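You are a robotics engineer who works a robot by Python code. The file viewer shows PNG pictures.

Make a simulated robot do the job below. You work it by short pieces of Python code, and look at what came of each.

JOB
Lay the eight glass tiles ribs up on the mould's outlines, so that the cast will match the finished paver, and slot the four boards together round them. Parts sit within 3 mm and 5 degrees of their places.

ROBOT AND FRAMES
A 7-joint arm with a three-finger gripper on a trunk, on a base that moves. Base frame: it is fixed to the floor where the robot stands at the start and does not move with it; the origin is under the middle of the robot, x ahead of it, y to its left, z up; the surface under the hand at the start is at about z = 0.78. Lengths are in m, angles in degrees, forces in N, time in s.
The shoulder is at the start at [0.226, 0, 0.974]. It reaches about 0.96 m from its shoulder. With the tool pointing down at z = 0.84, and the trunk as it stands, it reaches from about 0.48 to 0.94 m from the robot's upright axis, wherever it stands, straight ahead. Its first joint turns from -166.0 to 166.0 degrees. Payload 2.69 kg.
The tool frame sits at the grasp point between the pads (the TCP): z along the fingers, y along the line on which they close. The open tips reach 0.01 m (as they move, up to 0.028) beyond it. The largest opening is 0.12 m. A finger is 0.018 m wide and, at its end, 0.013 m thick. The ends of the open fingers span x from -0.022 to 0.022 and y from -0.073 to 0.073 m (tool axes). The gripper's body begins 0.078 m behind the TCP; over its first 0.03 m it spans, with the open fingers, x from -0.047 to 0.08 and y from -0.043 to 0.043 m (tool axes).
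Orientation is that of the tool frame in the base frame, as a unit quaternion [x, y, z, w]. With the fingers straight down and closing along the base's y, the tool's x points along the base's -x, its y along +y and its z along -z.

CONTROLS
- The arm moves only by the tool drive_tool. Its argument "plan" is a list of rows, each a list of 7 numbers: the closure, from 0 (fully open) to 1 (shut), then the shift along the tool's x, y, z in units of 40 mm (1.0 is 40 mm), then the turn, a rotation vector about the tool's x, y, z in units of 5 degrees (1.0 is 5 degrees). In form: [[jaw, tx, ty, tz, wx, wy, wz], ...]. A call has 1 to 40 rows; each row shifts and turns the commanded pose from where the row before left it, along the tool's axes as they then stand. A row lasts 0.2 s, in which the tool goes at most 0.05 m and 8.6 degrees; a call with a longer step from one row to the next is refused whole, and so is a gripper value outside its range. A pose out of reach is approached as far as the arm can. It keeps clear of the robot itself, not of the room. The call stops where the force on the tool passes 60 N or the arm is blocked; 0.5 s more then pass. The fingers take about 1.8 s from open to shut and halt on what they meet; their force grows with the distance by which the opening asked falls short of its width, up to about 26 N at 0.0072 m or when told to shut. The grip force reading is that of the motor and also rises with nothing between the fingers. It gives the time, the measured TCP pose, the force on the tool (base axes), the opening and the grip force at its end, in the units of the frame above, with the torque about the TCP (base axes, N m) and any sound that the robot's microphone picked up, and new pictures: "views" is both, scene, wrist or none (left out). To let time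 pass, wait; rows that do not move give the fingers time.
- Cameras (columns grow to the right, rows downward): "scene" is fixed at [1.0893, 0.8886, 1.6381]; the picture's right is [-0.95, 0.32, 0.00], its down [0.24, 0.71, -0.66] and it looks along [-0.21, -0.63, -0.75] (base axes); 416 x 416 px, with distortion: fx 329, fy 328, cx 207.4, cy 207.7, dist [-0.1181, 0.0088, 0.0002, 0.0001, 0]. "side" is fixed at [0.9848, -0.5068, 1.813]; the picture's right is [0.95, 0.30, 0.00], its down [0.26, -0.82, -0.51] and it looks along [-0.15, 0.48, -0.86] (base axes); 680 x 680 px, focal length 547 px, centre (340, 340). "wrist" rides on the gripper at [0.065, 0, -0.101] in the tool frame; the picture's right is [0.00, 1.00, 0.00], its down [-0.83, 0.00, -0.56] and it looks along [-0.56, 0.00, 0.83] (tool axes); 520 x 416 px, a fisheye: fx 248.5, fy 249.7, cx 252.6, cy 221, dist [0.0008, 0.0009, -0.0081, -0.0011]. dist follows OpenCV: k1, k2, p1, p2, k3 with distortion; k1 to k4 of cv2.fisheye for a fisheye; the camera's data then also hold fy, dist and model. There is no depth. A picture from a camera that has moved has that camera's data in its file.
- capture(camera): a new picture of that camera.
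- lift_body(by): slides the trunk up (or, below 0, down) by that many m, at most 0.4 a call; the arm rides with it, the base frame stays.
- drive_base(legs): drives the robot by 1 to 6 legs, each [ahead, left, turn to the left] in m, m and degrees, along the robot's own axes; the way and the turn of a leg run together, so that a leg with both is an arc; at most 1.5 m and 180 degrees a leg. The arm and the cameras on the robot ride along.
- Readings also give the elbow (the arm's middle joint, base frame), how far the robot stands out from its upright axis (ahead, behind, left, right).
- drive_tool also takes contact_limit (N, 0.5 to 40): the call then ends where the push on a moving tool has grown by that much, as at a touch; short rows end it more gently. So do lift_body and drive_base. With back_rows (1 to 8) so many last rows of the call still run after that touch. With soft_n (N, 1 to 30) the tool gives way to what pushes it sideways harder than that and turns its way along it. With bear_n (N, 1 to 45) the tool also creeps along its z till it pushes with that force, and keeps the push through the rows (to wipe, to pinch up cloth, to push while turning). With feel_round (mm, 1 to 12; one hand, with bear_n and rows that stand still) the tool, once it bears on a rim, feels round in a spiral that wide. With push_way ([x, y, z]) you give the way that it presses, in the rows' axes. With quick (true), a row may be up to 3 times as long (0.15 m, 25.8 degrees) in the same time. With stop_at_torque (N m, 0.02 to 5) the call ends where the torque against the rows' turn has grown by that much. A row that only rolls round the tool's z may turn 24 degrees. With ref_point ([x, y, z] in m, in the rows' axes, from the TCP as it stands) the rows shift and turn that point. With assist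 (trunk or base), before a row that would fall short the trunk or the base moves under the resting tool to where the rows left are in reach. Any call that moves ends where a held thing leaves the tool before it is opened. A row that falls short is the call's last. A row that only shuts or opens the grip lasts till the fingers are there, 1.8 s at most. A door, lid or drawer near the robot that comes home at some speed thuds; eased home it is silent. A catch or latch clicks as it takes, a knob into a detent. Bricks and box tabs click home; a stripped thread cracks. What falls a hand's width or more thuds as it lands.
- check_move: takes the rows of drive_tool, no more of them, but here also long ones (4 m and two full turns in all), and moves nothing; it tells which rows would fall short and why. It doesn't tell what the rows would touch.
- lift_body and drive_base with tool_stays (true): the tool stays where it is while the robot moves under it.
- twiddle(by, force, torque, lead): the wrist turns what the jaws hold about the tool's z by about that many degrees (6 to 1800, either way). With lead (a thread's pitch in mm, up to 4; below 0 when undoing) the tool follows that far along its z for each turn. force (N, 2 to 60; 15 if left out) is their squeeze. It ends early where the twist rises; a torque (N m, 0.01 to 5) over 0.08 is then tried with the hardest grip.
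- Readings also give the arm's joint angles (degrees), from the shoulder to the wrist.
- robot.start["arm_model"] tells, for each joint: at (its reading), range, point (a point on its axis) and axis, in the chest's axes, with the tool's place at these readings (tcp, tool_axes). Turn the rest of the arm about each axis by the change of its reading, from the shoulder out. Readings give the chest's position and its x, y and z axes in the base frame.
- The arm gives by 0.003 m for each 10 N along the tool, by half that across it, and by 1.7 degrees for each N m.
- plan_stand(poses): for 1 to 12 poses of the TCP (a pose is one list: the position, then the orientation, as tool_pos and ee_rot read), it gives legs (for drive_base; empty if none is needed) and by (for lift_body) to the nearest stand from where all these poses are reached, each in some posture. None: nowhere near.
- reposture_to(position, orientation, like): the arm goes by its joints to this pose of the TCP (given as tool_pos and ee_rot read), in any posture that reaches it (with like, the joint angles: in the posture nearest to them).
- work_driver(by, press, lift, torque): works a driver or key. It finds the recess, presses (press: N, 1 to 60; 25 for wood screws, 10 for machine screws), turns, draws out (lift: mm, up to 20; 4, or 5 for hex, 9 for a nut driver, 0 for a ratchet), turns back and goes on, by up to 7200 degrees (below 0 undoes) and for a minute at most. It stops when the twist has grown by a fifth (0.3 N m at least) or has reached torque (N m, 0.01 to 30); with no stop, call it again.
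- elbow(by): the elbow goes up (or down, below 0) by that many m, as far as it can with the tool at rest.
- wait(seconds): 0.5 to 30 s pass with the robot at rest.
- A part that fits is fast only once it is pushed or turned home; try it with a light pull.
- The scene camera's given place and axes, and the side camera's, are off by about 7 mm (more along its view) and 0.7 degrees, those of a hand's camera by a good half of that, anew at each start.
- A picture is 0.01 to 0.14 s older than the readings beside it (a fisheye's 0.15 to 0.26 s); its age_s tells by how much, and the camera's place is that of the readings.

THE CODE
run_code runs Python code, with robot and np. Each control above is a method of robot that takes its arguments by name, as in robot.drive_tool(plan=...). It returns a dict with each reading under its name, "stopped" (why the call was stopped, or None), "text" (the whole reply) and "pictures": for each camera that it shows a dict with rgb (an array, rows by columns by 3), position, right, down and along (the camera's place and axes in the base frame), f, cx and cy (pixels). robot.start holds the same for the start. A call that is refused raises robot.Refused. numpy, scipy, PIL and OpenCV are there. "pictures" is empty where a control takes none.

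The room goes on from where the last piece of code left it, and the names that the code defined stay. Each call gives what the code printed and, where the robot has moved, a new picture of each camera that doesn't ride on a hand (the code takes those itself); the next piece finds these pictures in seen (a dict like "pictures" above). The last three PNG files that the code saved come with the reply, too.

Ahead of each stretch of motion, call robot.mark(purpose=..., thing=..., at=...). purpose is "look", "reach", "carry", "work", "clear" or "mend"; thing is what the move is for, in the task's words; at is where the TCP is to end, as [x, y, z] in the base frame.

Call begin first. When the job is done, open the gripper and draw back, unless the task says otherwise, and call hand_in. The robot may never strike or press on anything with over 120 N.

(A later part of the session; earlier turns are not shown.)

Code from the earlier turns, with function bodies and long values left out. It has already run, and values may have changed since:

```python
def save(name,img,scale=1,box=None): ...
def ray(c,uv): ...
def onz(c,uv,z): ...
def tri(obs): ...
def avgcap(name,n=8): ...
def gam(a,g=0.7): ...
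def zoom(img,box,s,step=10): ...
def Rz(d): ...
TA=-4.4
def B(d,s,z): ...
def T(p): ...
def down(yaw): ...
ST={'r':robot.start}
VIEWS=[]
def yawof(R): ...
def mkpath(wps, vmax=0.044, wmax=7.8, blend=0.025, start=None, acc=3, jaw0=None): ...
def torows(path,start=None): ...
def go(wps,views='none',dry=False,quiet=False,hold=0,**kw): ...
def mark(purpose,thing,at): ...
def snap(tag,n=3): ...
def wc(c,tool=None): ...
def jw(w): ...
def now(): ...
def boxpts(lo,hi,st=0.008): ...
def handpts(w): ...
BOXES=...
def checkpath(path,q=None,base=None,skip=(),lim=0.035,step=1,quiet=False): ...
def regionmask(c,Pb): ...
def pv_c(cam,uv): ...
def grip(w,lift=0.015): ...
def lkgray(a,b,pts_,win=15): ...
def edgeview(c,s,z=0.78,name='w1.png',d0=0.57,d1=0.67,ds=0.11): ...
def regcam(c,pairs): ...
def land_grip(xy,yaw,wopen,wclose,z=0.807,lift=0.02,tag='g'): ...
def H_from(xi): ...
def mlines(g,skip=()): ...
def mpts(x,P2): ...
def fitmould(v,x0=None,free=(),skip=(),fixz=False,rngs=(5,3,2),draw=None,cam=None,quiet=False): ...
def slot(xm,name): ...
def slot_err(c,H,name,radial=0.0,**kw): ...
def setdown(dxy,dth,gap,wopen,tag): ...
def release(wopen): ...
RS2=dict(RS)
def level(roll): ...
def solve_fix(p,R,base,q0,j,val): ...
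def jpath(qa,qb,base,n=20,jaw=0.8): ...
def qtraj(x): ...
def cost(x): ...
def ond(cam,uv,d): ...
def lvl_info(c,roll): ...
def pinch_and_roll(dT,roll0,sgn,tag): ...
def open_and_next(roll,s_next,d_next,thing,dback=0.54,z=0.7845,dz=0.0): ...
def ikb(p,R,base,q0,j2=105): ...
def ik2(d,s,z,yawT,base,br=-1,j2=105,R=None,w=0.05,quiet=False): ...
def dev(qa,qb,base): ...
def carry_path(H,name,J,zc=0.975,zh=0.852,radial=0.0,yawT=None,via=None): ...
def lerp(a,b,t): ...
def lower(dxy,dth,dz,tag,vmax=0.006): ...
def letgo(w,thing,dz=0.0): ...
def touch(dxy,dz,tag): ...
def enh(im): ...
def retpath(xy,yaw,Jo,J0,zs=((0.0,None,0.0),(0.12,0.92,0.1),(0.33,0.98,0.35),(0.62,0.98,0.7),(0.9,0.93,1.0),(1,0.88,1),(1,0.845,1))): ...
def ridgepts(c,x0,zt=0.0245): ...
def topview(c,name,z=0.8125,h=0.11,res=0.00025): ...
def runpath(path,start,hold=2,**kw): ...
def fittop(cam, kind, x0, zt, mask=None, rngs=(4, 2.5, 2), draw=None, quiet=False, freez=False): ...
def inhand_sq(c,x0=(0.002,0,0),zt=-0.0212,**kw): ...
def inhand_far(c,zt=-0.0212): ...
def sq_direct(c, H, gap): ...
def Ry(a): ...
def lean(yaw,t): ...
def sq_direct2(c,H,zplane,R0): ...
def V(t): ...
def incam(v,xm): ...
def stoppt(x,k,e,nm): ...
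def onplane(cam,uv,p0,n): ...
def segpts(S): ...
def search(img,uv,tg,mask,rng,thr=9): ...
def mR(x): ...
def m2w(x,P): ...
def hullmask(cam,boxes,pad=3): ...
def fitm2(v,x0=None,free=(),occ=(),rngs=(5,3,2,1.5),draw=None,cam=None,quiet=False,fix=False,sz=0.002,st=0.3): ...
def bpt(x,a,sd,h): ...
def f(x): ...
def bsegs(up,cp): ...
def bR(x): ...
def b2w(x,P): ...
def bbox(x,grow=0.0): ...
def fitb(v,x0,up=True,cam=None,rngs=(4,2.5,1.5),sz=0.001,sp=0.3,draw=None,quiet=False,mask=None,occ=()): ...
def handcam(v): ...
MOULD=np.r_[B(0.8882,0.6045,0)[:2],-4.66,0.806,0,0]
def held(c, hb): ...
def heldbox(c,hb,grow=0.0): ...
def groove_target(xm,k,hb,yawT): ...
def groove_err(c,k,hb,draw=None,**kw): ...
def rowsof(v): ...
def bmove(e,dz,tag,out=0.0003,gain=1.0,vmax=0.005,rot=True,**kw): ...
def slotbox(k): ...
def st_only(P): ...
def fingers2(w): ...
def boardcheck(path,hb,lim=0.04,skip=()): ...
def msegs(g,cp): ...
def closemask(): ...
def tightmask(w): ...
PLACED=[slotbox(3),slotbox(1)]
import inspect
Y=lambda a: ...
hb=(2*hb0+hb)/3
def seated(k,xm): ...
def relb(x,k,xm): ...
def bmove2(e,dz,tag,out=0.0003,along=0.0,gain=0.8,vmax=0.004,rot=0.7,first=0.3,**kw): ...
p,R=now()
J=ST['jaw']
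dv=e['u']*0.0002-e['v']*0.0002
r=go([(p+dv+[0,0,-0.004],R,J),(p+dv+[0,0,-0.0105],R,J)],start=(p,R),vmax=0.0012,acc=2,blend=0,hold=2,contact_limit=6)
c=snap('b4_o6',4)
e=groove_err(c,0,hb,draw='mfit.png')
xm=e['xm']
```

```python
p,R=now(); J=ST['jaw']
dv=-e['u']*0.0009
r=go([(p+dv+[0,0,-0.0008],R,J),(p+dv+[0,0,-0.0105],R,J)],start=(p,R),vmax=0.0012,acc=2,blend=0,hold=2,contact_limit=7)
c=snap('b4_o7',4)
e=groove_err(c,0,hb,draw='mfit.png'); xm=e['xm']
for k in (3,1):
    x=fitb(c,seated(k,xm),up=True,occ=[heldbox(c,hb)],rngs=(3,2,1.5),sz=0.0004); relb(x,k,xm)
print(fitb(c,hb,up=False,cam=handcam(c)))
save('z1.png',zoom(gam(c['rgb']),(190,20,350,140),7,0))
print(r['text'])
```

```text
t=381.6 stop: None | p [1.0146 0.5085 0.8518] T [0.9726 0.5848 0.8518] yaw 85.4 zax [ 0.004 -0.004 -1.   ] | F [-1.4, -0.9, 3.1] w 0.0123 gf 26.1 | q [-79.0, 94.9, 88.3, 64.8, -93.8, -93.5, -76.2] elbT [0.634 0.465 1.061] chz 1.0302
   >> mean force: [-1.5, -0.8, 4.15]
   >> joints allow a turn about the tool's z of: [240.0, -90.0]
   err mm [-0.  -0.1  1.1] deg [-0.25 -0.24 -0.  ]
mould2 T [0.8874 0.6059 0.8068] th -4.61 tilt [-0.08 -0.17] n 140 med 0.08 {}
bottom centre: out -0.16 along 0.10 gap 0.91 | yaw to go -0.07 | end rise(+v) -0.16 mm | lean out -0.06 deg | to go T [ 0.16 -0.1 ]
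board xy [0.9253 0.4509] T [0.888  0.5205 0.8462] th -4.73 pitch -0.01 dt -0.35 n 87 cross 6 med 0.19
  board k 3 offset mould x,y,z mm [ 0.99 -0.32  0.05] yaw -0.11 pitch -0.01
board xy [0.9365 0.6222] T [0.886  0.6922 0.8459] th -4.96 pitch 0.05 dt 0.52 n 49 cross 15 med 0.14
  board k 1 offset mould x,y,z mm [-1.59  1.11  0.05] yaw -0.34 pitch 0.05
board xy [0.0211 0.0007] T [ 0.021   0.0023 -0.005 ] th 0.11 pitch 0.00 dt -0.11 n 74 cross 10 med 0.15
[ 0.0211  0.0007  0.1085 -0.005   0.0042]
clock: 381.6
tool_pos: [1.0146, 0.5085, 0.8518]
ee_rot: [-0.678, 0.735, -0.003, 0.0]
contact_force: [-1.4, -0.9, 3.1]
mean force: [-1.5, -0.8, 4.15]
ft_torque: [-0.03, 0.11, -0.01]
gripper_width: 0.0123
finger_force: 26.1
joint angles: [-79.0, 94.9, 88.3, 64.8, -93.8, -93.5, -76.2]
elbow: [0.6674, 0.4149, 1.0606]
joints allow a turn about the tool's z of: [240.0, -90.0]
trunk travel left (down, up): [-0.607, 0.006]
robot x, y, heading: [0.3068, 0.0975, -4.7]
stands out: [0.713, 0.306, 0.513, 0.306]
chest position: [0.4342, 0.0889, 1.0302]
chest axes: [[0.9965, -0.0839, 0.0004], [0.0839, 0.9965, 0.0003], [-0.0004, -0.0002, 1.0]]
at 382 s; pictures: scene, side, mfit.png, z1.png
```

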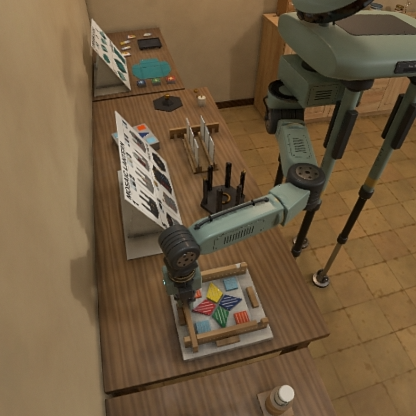

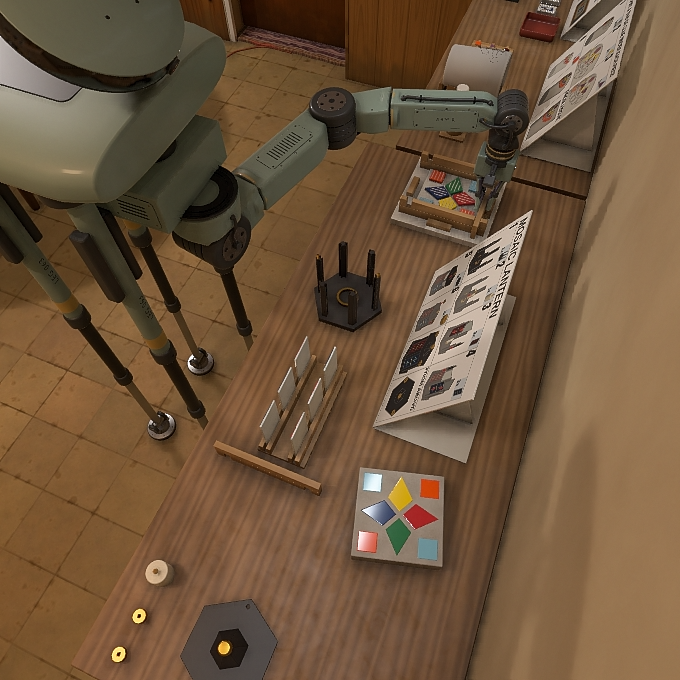

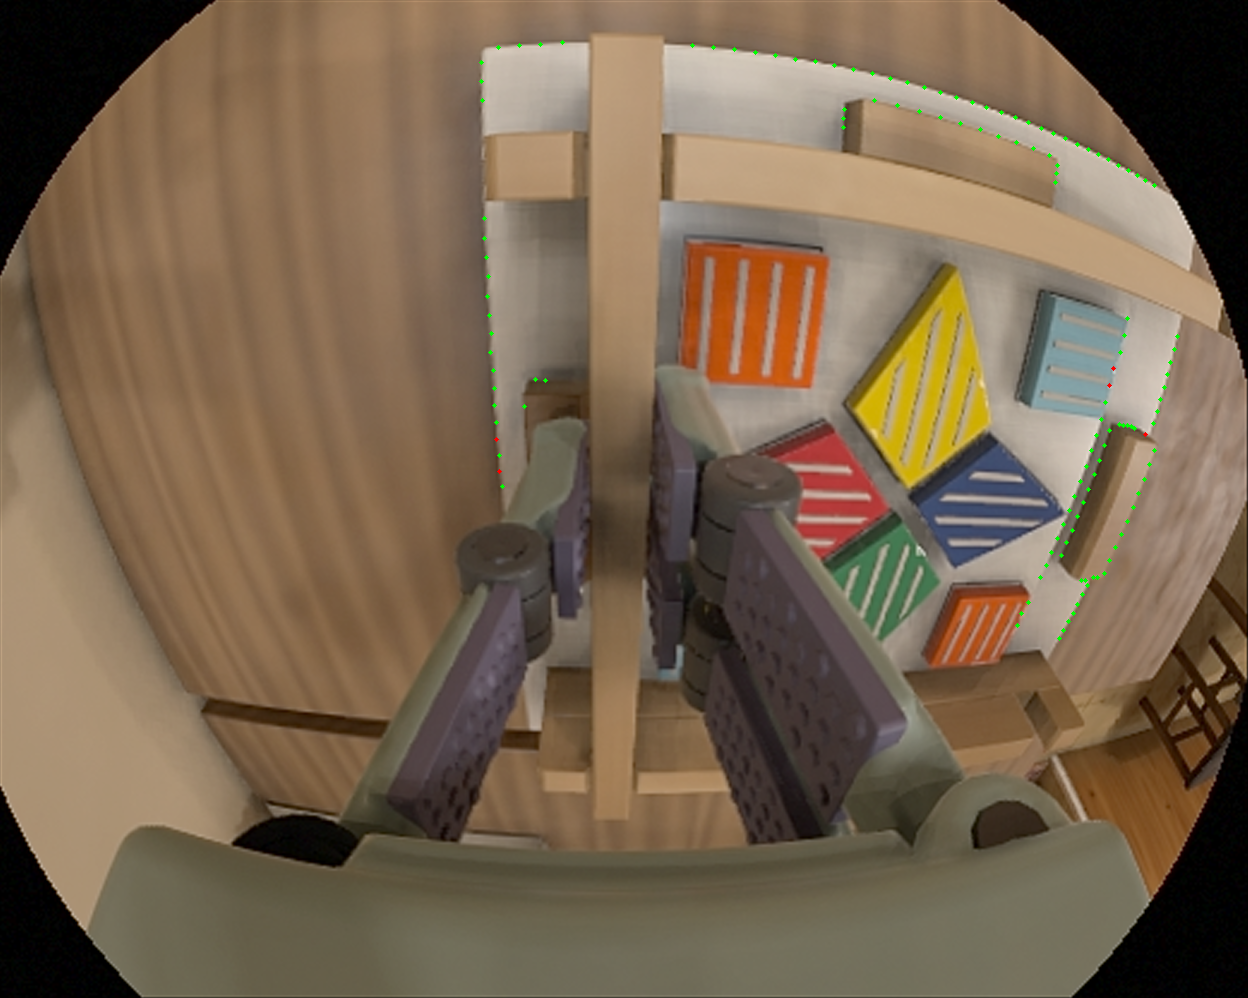

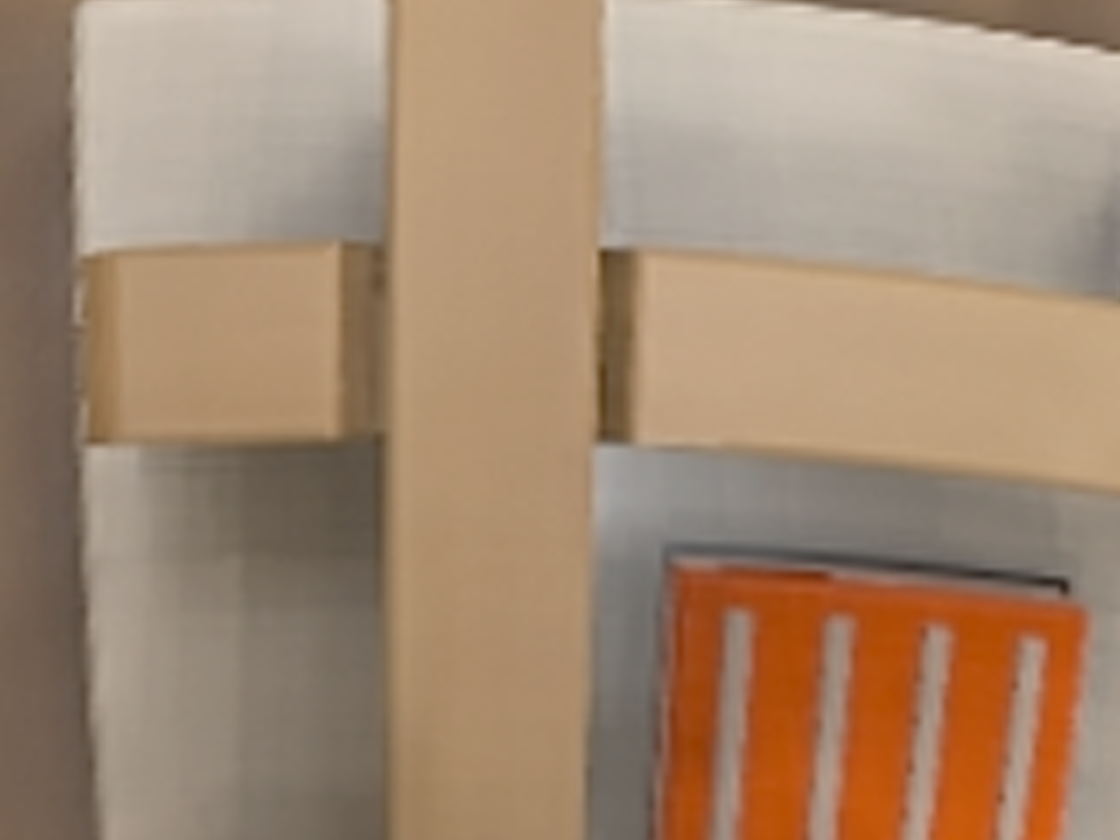

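```python
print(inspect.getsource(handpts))
H=handpts(0.02)
for z0 in np.arange(0.03,-0.1,-0.01):
    m=(H[:,2]<=z0)&(H[:,2]>z0-0.01)
    if m.any(): print('%.3f'%z0,'y',H[m,1].min().round(4),H[m,1].max().round(4),'x',H[m,0].min().round(3),H[m,0].max().round(3))
sd,_=avgcap('side',6)
save('sd.png',zoom(gam(sd['rgb']),(195,320,365,510),5.5,10))
sc,_=avgcap('scene',6)
save('sc.png',zoom(gam(sc['rgb']),(155,105,235,185),10,10))
print(type(RS2), RS2 if not isinstance(RS2,dict) else RS2.keys())
for v in VIEWS:
    pT=T(v['tool'][0])
    if pT[1]<0.05 and pT[1]>-0.6: print(v['tag'],pT.round(3),round(yawof(v['tool'][1]),0))
```

```text
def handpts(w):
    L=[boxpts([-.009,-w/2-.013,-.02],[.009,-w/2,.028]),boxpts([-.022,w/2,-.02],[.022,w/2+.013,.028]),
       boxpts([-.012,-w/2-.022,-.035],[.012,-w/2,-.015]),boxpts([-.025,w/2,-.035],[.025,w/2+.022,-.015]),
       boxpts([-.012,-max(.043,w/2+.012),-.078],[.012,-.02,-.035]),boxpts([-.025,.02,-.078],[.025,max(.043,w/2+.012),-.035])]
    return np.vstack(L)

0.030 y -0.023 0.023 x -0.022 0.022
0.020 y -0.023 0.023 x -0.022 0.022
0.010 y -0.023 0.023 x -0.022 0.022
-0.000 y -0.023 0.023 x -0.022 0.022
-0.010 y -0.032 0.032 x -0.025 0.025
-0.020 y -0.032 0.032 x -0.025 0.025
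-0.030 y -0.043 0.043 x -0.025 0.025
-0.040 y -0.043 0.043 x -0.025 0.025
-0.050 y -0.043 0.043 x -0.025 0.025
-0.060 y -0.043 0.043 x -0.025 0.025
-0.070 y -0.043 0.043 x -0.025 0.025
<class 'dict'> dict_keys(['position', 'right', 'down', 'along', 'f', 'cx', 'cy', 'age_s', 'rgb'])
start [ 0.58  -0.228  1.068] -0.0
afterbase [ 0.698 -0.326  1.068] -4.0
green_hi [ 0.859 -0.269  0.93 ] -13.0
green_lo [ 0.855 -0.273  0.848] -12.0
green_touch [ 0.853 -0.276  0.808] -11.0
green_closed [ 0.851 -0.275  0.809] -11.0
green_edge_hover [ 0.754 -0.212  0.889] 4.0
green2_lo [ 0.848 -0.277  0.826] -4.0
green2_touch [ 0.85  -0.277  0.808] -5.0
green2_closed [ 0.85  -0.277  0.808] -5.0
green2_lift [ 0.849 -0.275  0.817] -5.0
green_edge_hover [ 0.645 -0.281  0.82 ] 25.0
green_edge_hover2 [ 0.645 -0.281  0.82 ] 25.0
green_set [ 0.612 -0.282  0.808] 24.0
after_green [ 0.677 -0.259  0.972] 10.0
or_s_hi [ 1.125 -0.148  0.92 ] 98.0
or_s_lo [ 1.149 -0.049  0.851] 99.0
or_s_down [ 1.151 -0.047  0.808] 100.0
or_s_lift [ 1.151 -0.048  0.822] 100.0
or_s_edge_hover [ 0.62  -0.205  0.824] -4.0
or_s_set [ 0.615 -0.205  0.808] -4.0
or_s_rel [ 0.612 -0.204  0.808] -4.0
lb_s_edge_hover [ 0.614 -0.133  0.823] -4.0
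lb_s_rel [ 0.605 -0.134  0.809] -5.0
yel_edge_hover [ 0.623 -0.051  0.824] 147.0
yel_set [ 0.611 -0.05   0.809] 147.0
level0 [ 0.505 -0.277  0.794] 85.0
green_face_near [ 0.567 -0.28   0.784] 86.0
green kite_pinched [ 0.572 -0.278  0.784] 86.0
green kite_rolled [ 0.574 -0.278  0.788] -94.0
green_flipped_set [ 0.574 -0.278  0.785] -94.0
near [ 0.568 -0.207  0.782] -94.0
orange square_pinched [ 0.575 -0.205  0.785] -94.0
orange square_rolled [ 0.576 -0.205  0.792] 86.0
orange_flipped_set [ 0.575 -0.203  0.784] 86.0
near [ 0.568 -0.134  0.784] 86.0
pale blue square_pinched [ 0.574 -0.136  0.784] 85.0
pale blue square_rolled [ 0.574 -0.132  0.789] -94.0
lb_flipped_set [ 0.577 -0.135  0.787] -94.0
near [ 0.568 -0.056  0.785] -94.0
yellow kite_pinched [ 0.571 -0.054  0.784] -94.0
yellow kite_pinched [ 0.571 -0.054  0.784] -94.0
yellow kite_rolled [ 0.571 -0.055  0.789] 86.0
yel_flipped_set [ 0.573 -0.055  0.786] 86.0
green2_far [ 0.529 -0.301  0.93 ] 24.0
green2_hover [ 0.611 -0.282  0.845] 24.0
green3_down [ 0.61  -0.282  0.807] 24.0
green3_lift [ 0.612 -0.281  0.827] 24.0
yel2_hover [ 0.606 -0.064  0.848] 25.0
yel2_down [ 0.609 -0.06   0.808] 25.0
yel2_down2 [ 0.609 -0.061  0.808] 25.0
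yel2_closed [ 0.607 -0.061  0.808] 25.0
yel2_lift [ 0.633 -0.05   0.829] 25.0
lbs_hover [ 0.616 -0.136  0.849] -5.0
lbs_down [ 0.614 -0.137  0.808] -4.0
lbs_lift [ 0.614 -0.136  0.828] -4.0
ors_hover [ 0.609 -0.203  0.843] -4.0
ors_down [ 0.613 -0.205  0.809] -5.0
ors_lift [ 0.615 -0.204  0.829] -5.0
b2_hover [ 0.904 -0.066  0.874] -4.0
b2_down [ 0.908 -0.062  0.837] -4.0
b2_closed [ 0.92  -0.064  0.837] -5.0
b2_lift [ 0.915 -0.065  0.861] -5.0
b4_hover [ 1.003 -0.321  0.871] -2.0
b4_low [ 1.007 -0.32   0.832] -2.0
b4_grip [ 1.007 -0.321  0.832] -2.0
at 382 s; pictures: sd.png, sc.png
```

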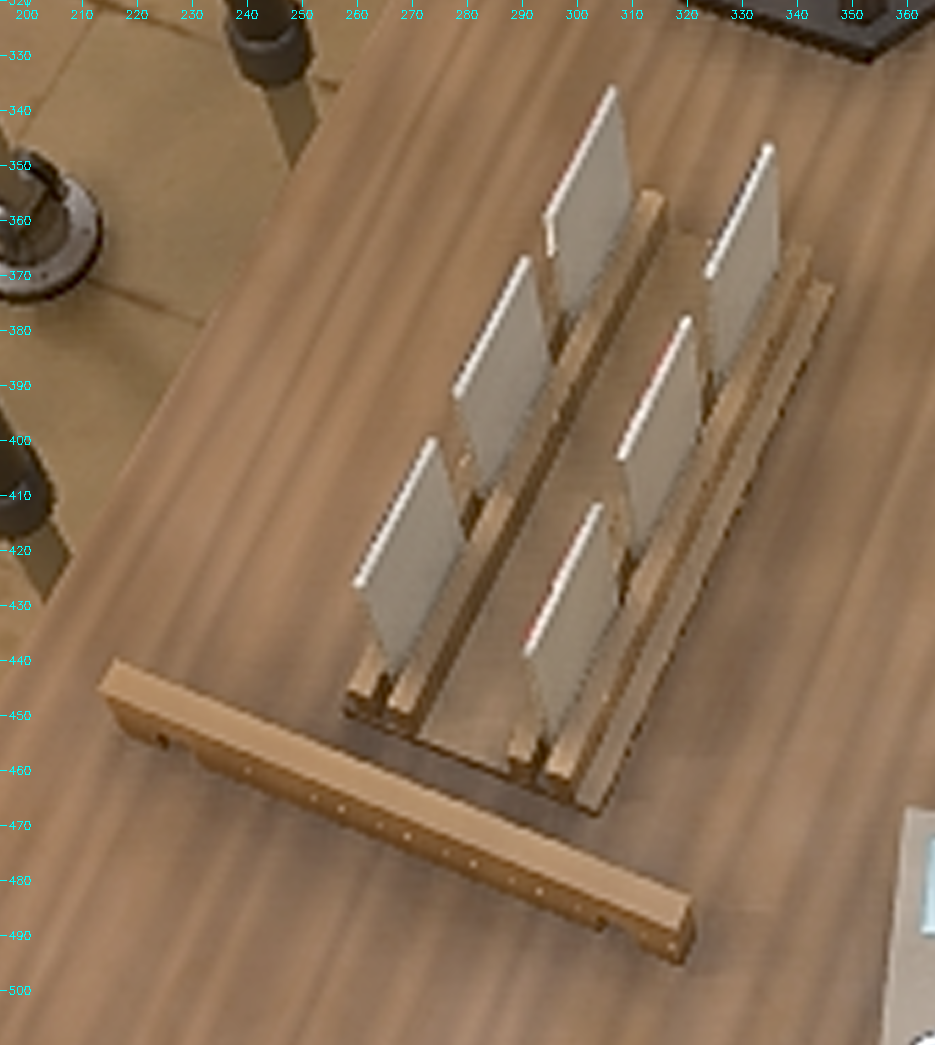

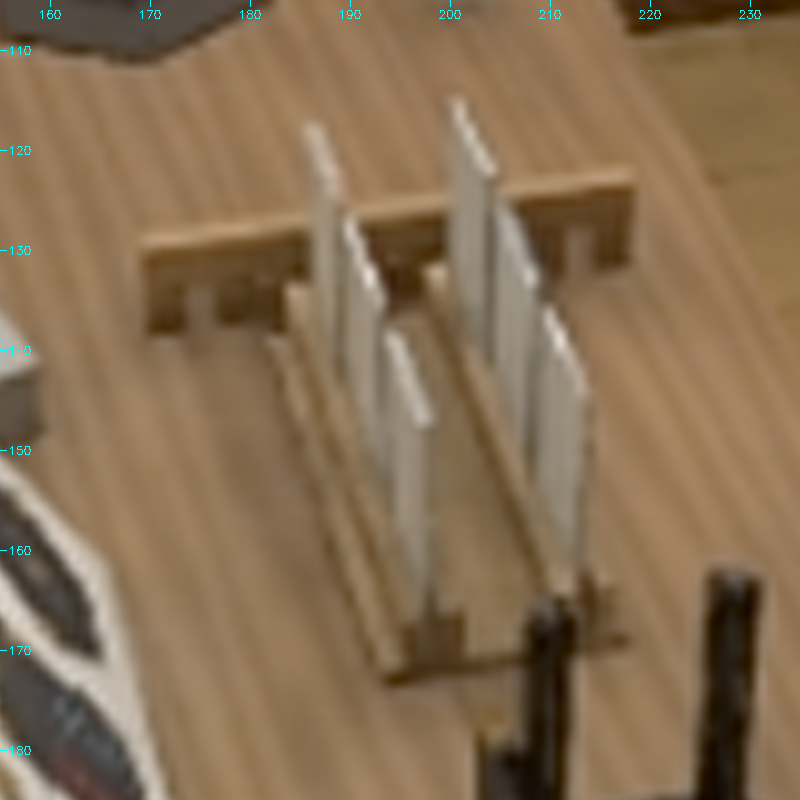

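```python
v=V('b4_low'); 
save('f1.png',zoom(gam(v['rgb']),(120,140,460,370),3.4,20))
v2=[x for x in VIEWS if x['tag']=='green_edge_hover'][0]
save('f2.png',zoom(gam(v2['rgb']),(0,0,520,416),2.2,20))
v3=V('ors_hover')
save('f3.png',zoom(gam(v3['rgb']),(0,0,520,416),2.2,20))
```

```text
at 382 s; pictures: f1.png, f2.png, f3.png
```

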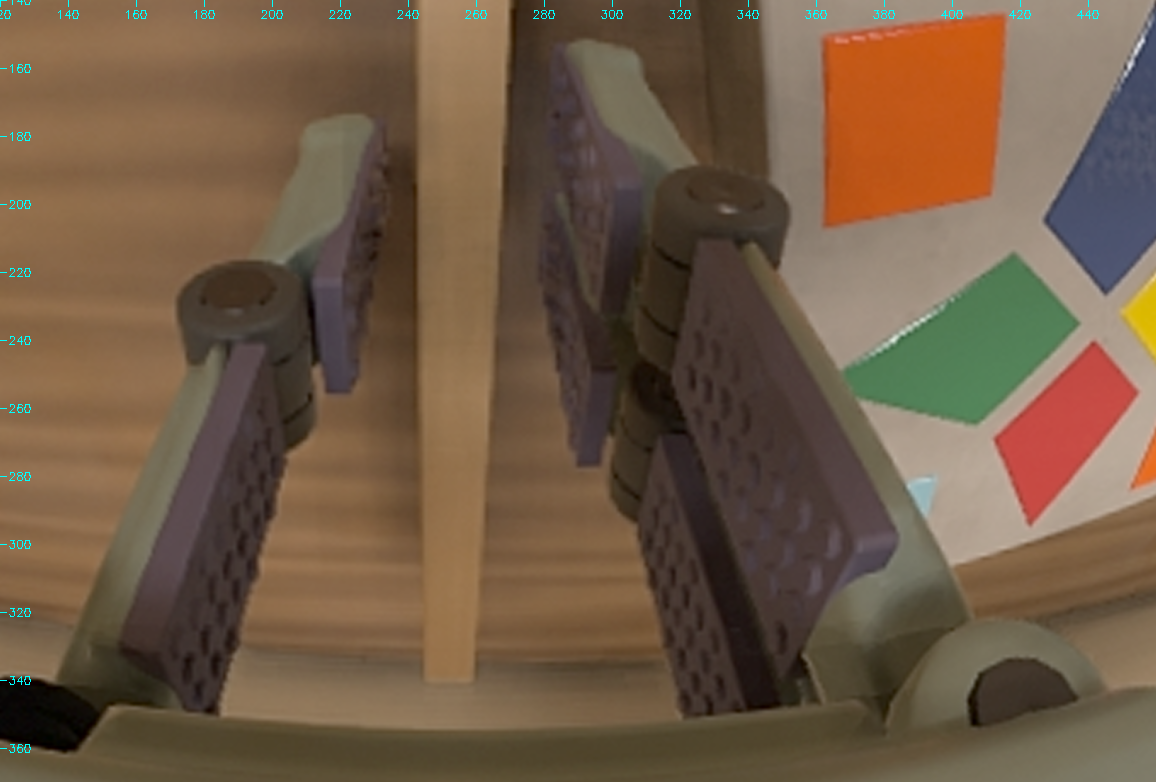

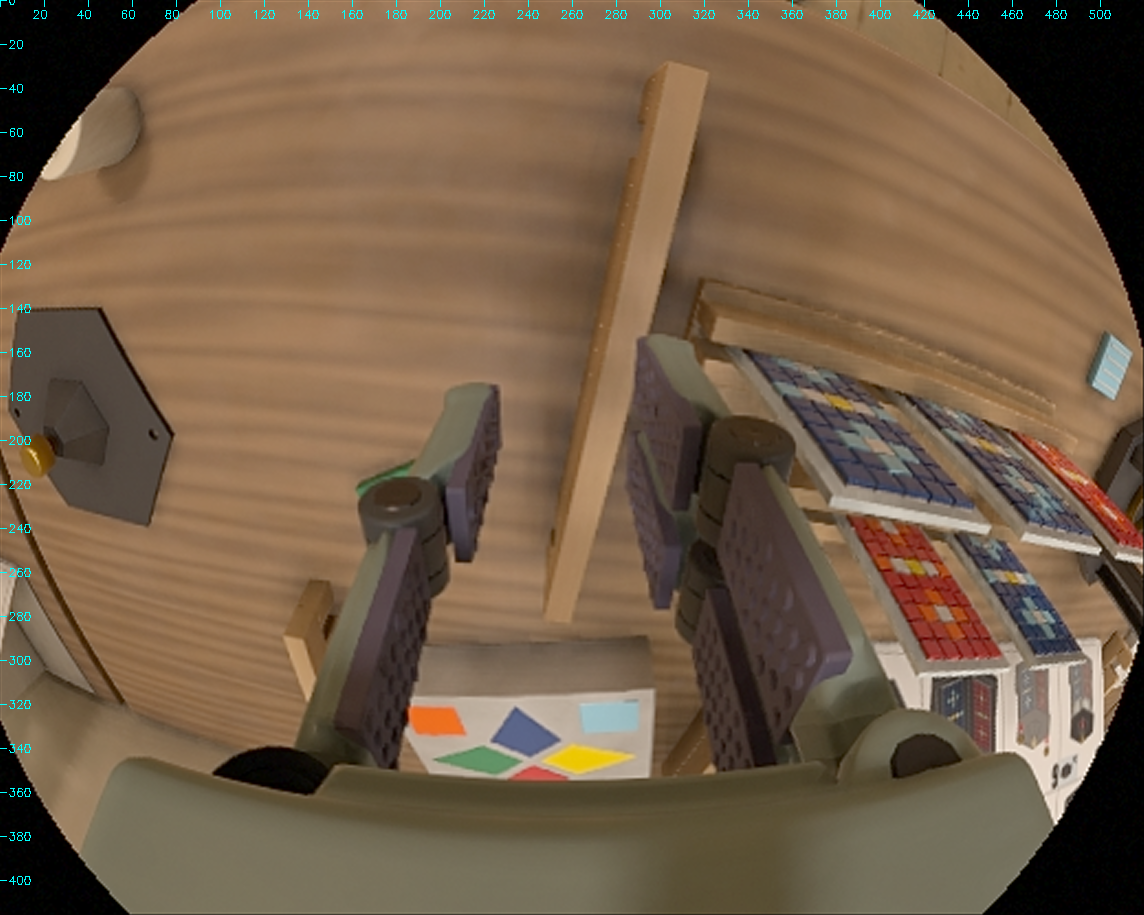

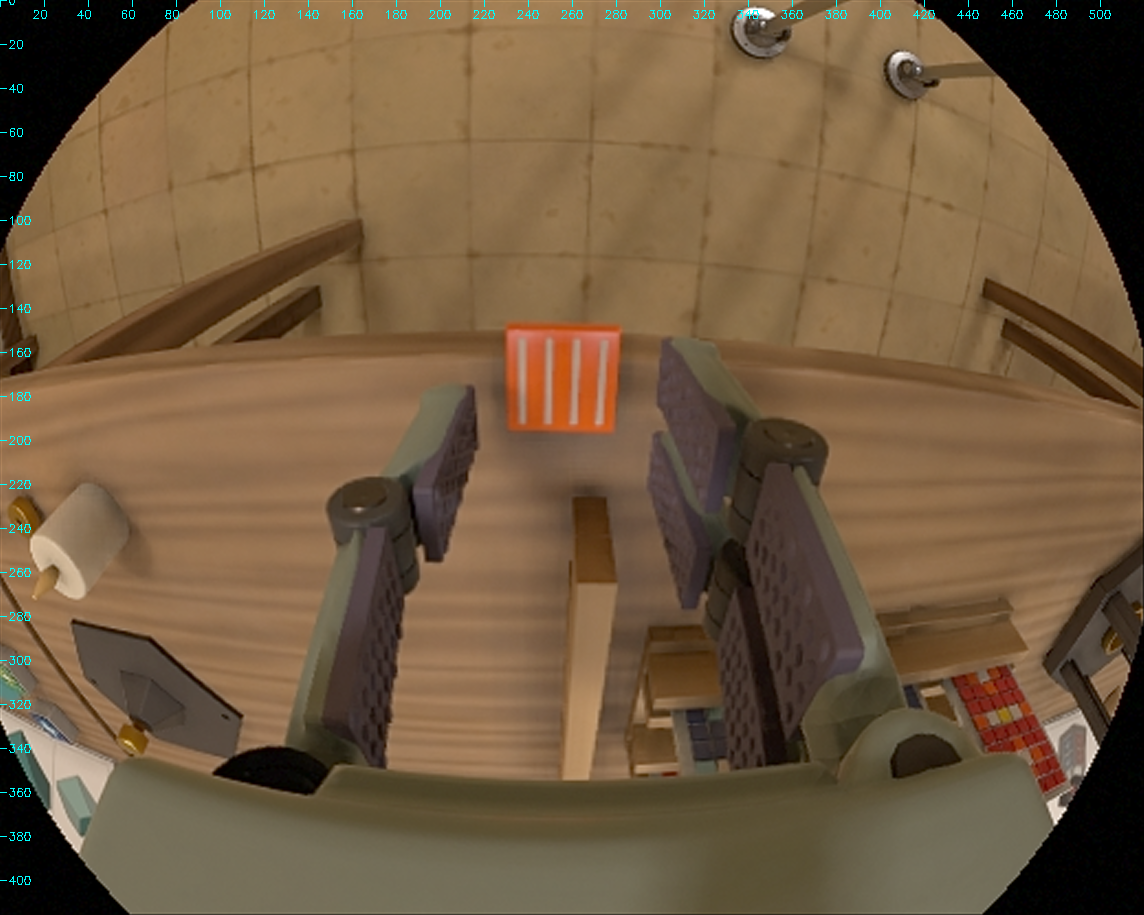

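```python
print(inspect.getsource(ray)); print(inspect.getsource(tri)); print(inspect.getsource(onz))
cam=wc(v,(np.zeros(3),np.eye(3)))
def onx(cam,uv,x):
    d=ray(cam,np.array(uv,float)); d=d.reshape(3); o=cam['position']; return o+d*(x-o[0])/d[0]
for uv in [(308,158),(352,202),(348,217),(375,262),(405,322),(420,323),(445,343)]: print('two',uv,(onx(cam,uv,0.022)*1e3).round(1))
for uv in [(208,180),(172,230),(181,249),(160,290),(137,338),(120,339),(107,348)]: print('thumb',uv,(onx(cam,uv,0.009)*1e3).round(1))
c2=wc(v2)
for uv in [(378,227),(377,231),(450,238),(449,243),(418,300),(418,306),(458,299),(458,305)]:
    print(uv,[T(onz(c2,np.array(uv,float),z)).round(4) for z in (0.895,0.902)])
for uv in [(260.5,426),(274,400),(291,439),(304,412)]:
    print('side',uv,[T(onz(RS2,np.array(uv,float),z)).round(4) for z in (0.895,0.902)])
print(T(tri([c2,RS2],[(377.5,229),(260.5,426)])[0]) if True else 0)
```

```text
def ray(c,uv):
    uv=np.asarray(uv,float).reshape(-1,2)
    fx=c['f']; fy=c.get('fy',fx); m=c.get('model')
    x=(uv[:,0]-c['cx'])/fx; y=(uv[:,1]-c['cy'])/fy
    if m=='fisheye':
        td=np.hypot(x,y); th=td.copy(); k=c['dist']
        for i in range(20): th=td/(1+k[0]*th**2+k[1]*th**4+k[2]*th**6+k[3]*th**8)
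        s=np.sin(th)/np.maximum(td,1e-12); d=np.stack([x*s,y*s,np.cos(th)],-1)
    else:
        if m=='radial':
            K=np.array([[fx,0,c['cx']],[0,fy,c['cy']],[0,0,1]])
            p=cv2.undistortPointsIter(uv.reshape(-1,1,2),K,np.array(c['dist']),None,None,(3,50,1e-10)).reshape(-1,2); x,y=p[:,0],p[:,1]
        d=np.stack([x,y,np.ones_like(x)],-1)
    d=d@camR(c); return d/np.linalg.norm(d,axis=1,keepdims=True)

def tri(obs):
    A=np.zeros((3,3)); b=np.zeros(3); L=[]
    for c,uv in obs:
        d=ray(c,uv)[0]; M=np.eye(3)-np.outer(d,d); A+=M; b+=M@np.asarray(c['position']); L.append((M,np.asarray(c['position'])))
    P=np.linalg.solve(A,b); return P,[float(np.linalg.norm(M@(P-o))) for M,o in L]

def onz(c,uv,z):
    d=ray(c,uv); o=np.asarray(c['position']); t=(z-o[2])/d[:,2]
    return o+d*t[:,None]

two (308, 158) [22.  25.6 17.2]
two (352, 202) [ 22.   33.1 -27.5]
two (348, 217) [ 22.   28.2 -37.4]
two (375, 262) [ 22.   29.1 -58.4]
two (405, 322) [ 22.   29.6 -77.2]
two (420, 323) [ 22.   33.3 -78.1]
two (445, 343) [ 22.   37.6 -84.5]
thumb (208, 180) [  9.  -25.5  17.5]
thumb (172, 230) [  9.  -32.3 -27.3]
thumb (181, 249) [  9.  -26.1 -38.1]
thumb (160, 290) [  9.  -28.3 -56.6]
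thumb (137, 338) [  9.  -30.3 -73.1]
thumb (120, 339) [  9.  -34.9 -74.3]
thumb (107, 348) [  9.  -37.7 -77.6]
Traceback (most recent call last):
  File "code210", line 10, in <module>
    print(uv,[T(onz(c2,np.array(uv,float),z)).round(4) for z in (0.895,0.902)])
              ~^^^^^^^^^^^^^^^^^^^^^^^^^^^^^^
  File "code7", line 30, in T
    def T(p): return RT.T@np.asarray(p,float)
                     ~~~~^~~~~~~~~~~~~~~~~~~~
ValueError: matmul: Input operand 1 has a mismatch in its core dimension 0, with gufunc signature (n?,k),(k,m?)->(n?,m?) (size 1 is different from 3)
at 382 s; pictures: none, as the robot has not moved
```

```python
c2=wc(v2)
for uv in [(378,227),(377,231),(450,238),(449,243),(418,300),(418,306),(458,299),(458,305)]:
    print(uv,[T(onz(c2,uv,z)[0]).round(4) for z in (0.895,0.902)])
for a,b in [((377.5,229),(260.5,426)),((449.5,240.5),(274,400)),((418,303),(291,439)),((458,302),(304,412))]:
    P,er=tri([(c2,a),(RS2,b)]); print(T(P).round(4),np.round(er,4))
x3=np.r_[B(0.767,-0.194,0)[:2],TA,0.8255,0]
x3=fitb(v2,x3,up=False,rngs=(6,4,2.5,1.5),draw='b3old.png')
for uv in [(320,127),(311,152),(318,139),(322,155)]: print(uv,[T(onz(c2,uv,z)[0]).round(4) for z in (0.785,0.805)])
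```

```text
(378, 227) [array([ 0.7488, -0.1488,  0.895 ]), array([ 0.7446, -0.1542,  0.902 ])]
(377, 231) [array([ 0.7512, -0.1482,  0.895 ]), array([ 0.7469, -0.1537,  0.902 ])]
(450, 238) [array([ 0.7475, -0.0895,  0.895 ]), array([ 0.7434, -0.0993,  0.902 ])]
(449, 243) [array([ 0.7512, -0.0874,  0.895 ]), array([ 0.7469, -0.0973,  0.902 ])]
(418, 300) [array([ 0.8061, -0.0763,  0.895 ]), array([ 0.7977, -0.087 ,  0.902 ])]
(418, 306) [array([ 0.8136, -0.0702,  0.895 ]), array([ 0.8047, -0.0814,  0.902 ])]
(458, 299) [array([ 0.8069, -0.0195,  0.895 ]), array([ 0.7985, -0.0344,  0.902 ])]
(458, 305) [array([ 0.8158, -0.0097,  0.895 ]), array([ 0.8067, -0.0253,  0.902 ])]
[ 0.7461 -0.1545  0.9016] [0.0007 0.0007]
[ 0.7456 -0.1006  0.9023] [0.0015 0.0015]
[ 0.7901 -0.1382  0.9147] [0.0271 0.0271]
[ 0.7911 -0.0909  0.9155] [0.0224 0.0224]
board xy [ 0.7487 -0.2513] T [ 0.7658 -0.1931  0.826 ] th -4.74 pitch -0.03 dt -0.19 n 94 cross 10 med 0.08
(320, 127) [array([ 0.7269, -0.1618,  0.785 ]), array([ 0.7235, -0.1676,  0.805 ])]
(311, 152) [array([ 0.7505, -0.1638,  0.785 ]), array([ 0.7448, -0.1694,  0.805 ])]
(318, 139) [array([ 0.7377, -0.1607,  0.785 ]), array([ 0.7332, -0.1667,  0.805 ])]
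(322, 155) [array([ 0.7511, -0.1533,  0.785 ]), array([ 0.7453, -0.16  ,  0.805 ])]
at 382 s; pictures: b3old.png
```

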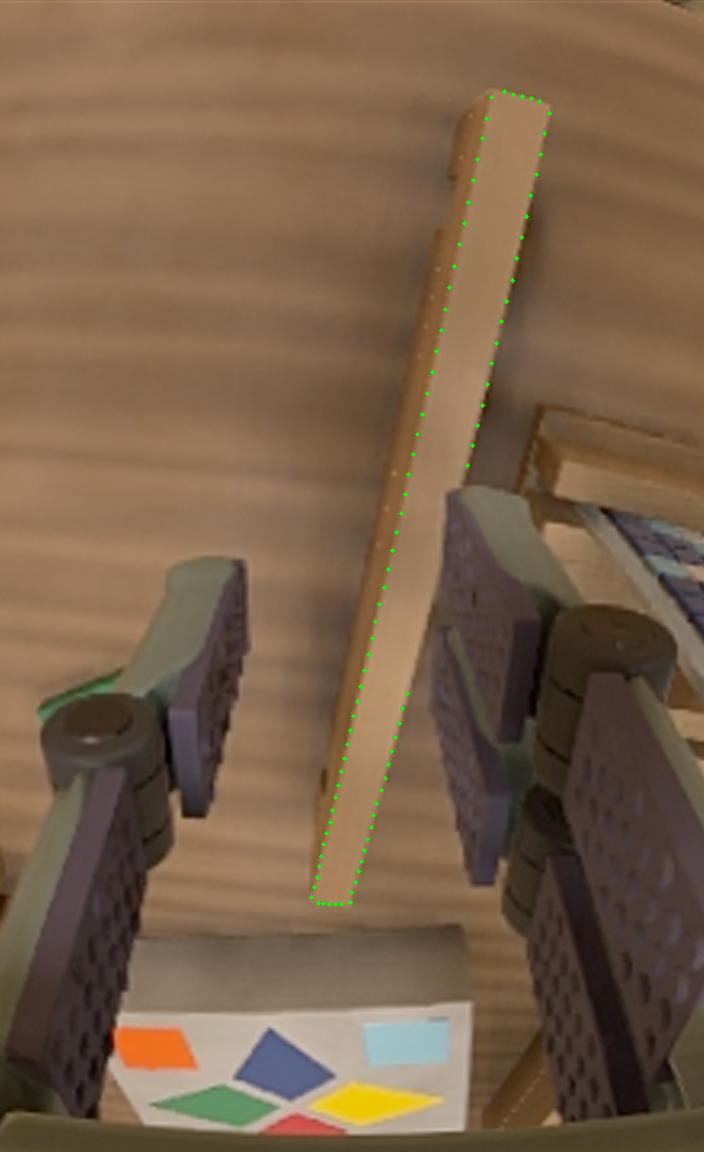

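```python
r=letgo(0.022,'first slots-down board',dz=-0.0008)
c=snap('b4_released',4)
PLACED.append(slotbox(0)); BOXES['pb4']=([0.967,0.496,0.8],[0.980,0.714,0.846])
xm,_=fitm2(c,occ=[m2w(MOULD,P) for P in PLACED])
x=fitb(c,seated(0,xm),up=False,rngs=(3,2,1.5),sz=0.001,draw='b4fit.png'); relb(x,0,xm)
x=fitb(c,seated(3,xm),up=True,occ=[m2w(xm,slotbox(0))],rngs=(3,2,1.5),sz=0.0004); relb(x,3,xm)
def handpts(w):
    L=[boxpts([-.009,-w/2-.013,-.02],[.009,-w/2,.028]),boxpts([-.022,w/2,-.02],[.022,w/2+.013,.028]),
       boxpts([-.012,-w/2-.021,-.035],[.012,-w/2,-.015]),boxpts([-.025,w/2,-.035],[.025,w/2+.021,-.015]),
       boxpts([-.012,-max(.032,w/2+.018),-.072],[.012,-.02,-.035]),boxpts([-.025,.02,-.072],[.025,max(.032,w/2+.018),-.035]),
       boxpts([-.025,-.04,-.08],[.025,.04,-.072])]
    return np.vstack(L)
BOXES['panes']=([0.74,-0.1545,0.78],[0.812,0.053,0.902]); BOXES['rack']=([0.724,-0.165,0.78],[0.83,0.066,0.805])
p,R=now(); J=jw(0.022)
fw=Rz(x3[2])@[1,0,0]; lf=Rz(x3[2])@[0,1,0]
pg=np.array([x3[0],x3[1],0.8357])-0.020*fw
hov=pg+[0,0,0.052]-0.003*lf
wps=[(p+[0,0,0.05],R,J),
     (B(0.92,0.52,0.955),Y(84),J),
     (B(0.85,0.27,0.985),Y(66),J),
     (B(0.82,0.02,0.985),Y(38),J),
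     (B(0.765,-0.17,0.975),Y(8),J),
     (B(0.746,-0.205,0.945),down(x3[2]),J),
     (hov,down(x3[2]),J)]
path=mkpath(wps,start=(p,R),vmax=0.04,acc=4,blend=0.02)
qs,best=checkpath(path,lim=0.05)
for i in range(0,len(path),3): print(i,T(path[i][0]).round(3),qs[i].round(0))
rows=torows(path,(p,R)); print(len(rows)); print(robot.check_move(plan=rows[:40])['text'])
```

```text
mould2 T [0.8868 0.6056 0.8066] th -4.62 tilt [-0.09 -0.11] n 134 med 0.09 {}
board xy [1.0158 0.529 ] T [0.9722 0.6053 0.8459] th 85.54 pitch 0.02 dt -0.07 n 98 cross 5 med 0.20
  board k 0 offset mould x,y,z mm [ 0.38  0.   -0.01] yaw 0.16 pitch 0.02
board xy [0.9246 0.4507] T [0.8873 0.5203 0.8459] th -4.71 pitch -0.00 dt -0.41 n 83 cross 5 med 0.23
  board k 3 offset mould x,y,z mm [ 0.87 -0.28 -0.01] yaw -0.10 pitch -0.00
28 rows q [ -11.  118.   89.  125. -114.  -75. -111.] elb [0.842 0.144 1.202] err 0.0000 margin [70.  1. 58. 15. 38. 14. 56.] self 0.099 {'fing-mould': (17, 0), 'fing-pb1': (36, 1), 'fing-pb4': (3, 0), 'fing-post0': (43, 12), 'fing-post1': (48, 11), 'fing-post5': (43, 14), 'fing-panes': (10, 27), 'fing-b3': (34, 27)}
0 [0.972 0.584 0.861] [-79.  96.  88.  64. -94. -94. -76.]
3 [0.948 0.554 0.926] [-83. 101.  84.  73. -98. -99. -78.]
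6 [0.903 0.459 0.962] [ -92.  103.   77.   96. -105. -101.  -87.]
9 [0.872 0.348 0.976] [ -93.  105.   71.  114. -111. -101.  -97.]
12 [0.846 0.235 0.985] [ -88.  108.   66.  126. -119.  -98. -106.]
15 [0.832 0.12  0.985] [ -75.  112.   64.  131. -123.  -93. -112.]
18 [0.815 0.005 0.984] [ -55.  118.   66.  131. -126.  -88. -116.]
21 [ 0.783 -0.106  0.978] [ -33.  122.   72.  126. -126.  -84. -114.]
24 [ 0.749 -0.198  0.942] [ -13.  121.   82.  121. -121.  -80. -109.]
27 [ 0.746 -0.196  0.888] [ -11.  118.   89.  125. -114.  -75. -111.]
28
every row is in reach
at 383 s; pictures: scene, side, b4fit.png
```

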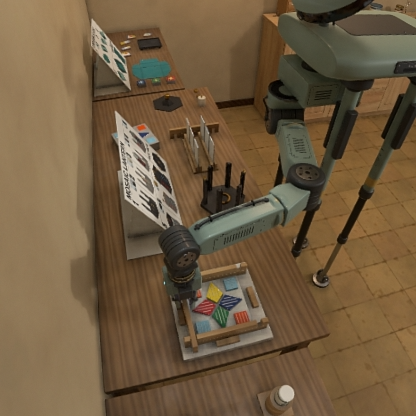

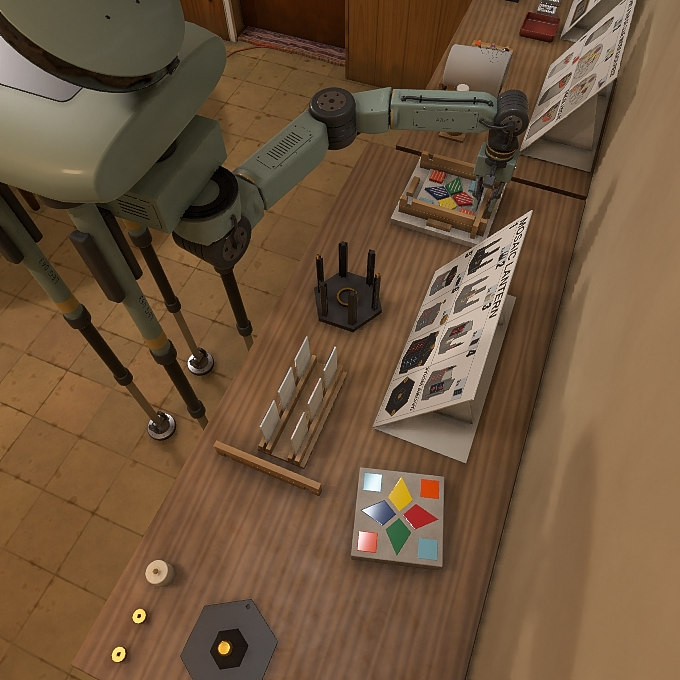

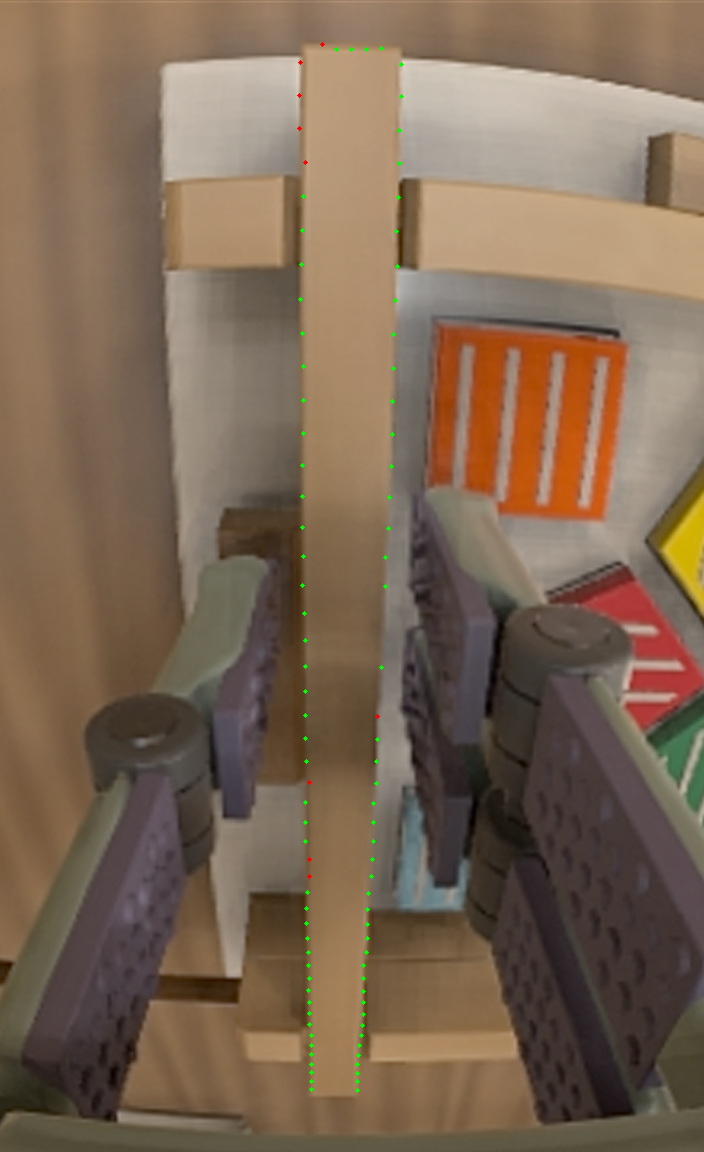

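```python
wps=[(p+[0,0,0.055],R,J),
     (B(0.925,0.52,0.955),Y(84),J),
     (B(0.86,0.27,0.982),Y(66),J),
     (B(0.85,0.02,0.978),Y(40),J),
     (B(0.82,-0.16,0.965),Y(12),J),
     (B(0.765,-0.212,0.935),down(x3[2]),J),
     (hov+[0,0,0.003],down(x3[2]),J)]
path=mkpath(wps,start=(p,R),vmax=0.04,acc=4,blend=0.018)
qs,best=checkpath(path,lim=0.05)
for i in list(range(0,4))+list(range(len(path)-8,len(path))): print(i,T(path[i][0]).round(4),qs[i].round(0))
assert best[('fing','panes')][0]>0.009
rows=torows(path,(p,R)); assert 'every row' in robot.check_move(plan=rows[:40])['text']
mark('reach','last slots-down board',pg)
r=runpath(path,(p,R),hold=2)
c=snap('b3_hover',4)
x3=fitb(c,x3,up=False,rngs=(6,4,2.5,1.5),draw='b3fit.png')
save('hover.png',zoom(gam(c['rgb']),(0,0,520,416),2.2,20))
print(T(now()[0]))
```

```text
28 rows q [ -11.  115.   87.  125. -113.  -79. -112.] elb [0.851 0.145 1.184] err 0.0000 margin [72.  6. 59. 19. 42. 14. 56.] self 0.103 {'fing-mould': (18, 0), 'fing-pb1': (36, 0), 'fing-pb4': (3, 0), 'fing-post0': (39, 12), 'fing-post5': (45, 14), 'fing-panes': (10, 27), 'fing-b3': (37, 27)}
0 [0.9724 0.5843 0.8607] [-79.  96.  88.  64. -94. -94. -76.]
1 [0.9721 0.5839 0.8799] [-78.  97.  87.  63. -95. -96. -75.]
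2 [0.9678 0.5781 0.9051] [-79.  99.  86.  64. -96. -98. -76.]
3 [0.9509 0.5552 0.9281] [-83. 101.  84.  72. -98. -99. -78.]
20 [ 0.8334 -0.0794  0.9708] [ -37.  118.   74.  123. -121.  -87. -113.]
21 [ 0.827  -0.1177  0.968 ] [ -30.  118.   77.  120. -121.  -87. -111.]
22 [ 0.8179 -0.1542  0.9637] [ -23.  118.   79.  117. -120.  -86. -109.]
23 [ 0.7963 -0.1822  0.9521] [ -17.  118.   81.  117. -119.  -85. -108.]
24 [ 0.7713 -0.2033  0.9358] [ -12.  117.   83.  118. -117.  -83. -108.]
25 [ 0.7571 -0.2042  0.9156] [ -11.  116.   85.  121. -115.  -81. -109.]
26 [ 0.7495 -0.199   0.8991] [ -11.  115.   86.  123. -113.  -80. -111.]
27 [ 0.7458 -0.196   0.8907] [ -11.  115.   87.  125. -113.  -79. -112.]
t=388.6 stop: None | p [ 0.7277 -0.2517  0.8898] T [ 0.7449 -0.1951  0.8898] yaw -4.6 zax [ 0.002 -0.002 -1.   ] | F [0.3, 0.3, 0.5] w 0.0223 gf 0.0 | q [-9.7, 104.7, 81.9, 124.9, -106.6, -88.0, -116.2] elbT [0.875 0.143 1.128] chz 1.031
   >> mean force: [0.09, 0.51, -0.23]
   >> joints allow a turn about the tool's z of: [290.0, -60.0]
   err mm [-0.8  0.9 -0.9] deg [-0.12 -0.11  0.16]
board xy [ 0.7493 -0.2506] T [ 0.7663 -0.1924  0.8252] th -4.55 pitch 0.04 dt -0.19 n 105 cross 10 med 0.14
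[ 0.7453 -0.1947  0.8896]
at 389 s; pictures: scene, side, b3fit.png, hover.png
```

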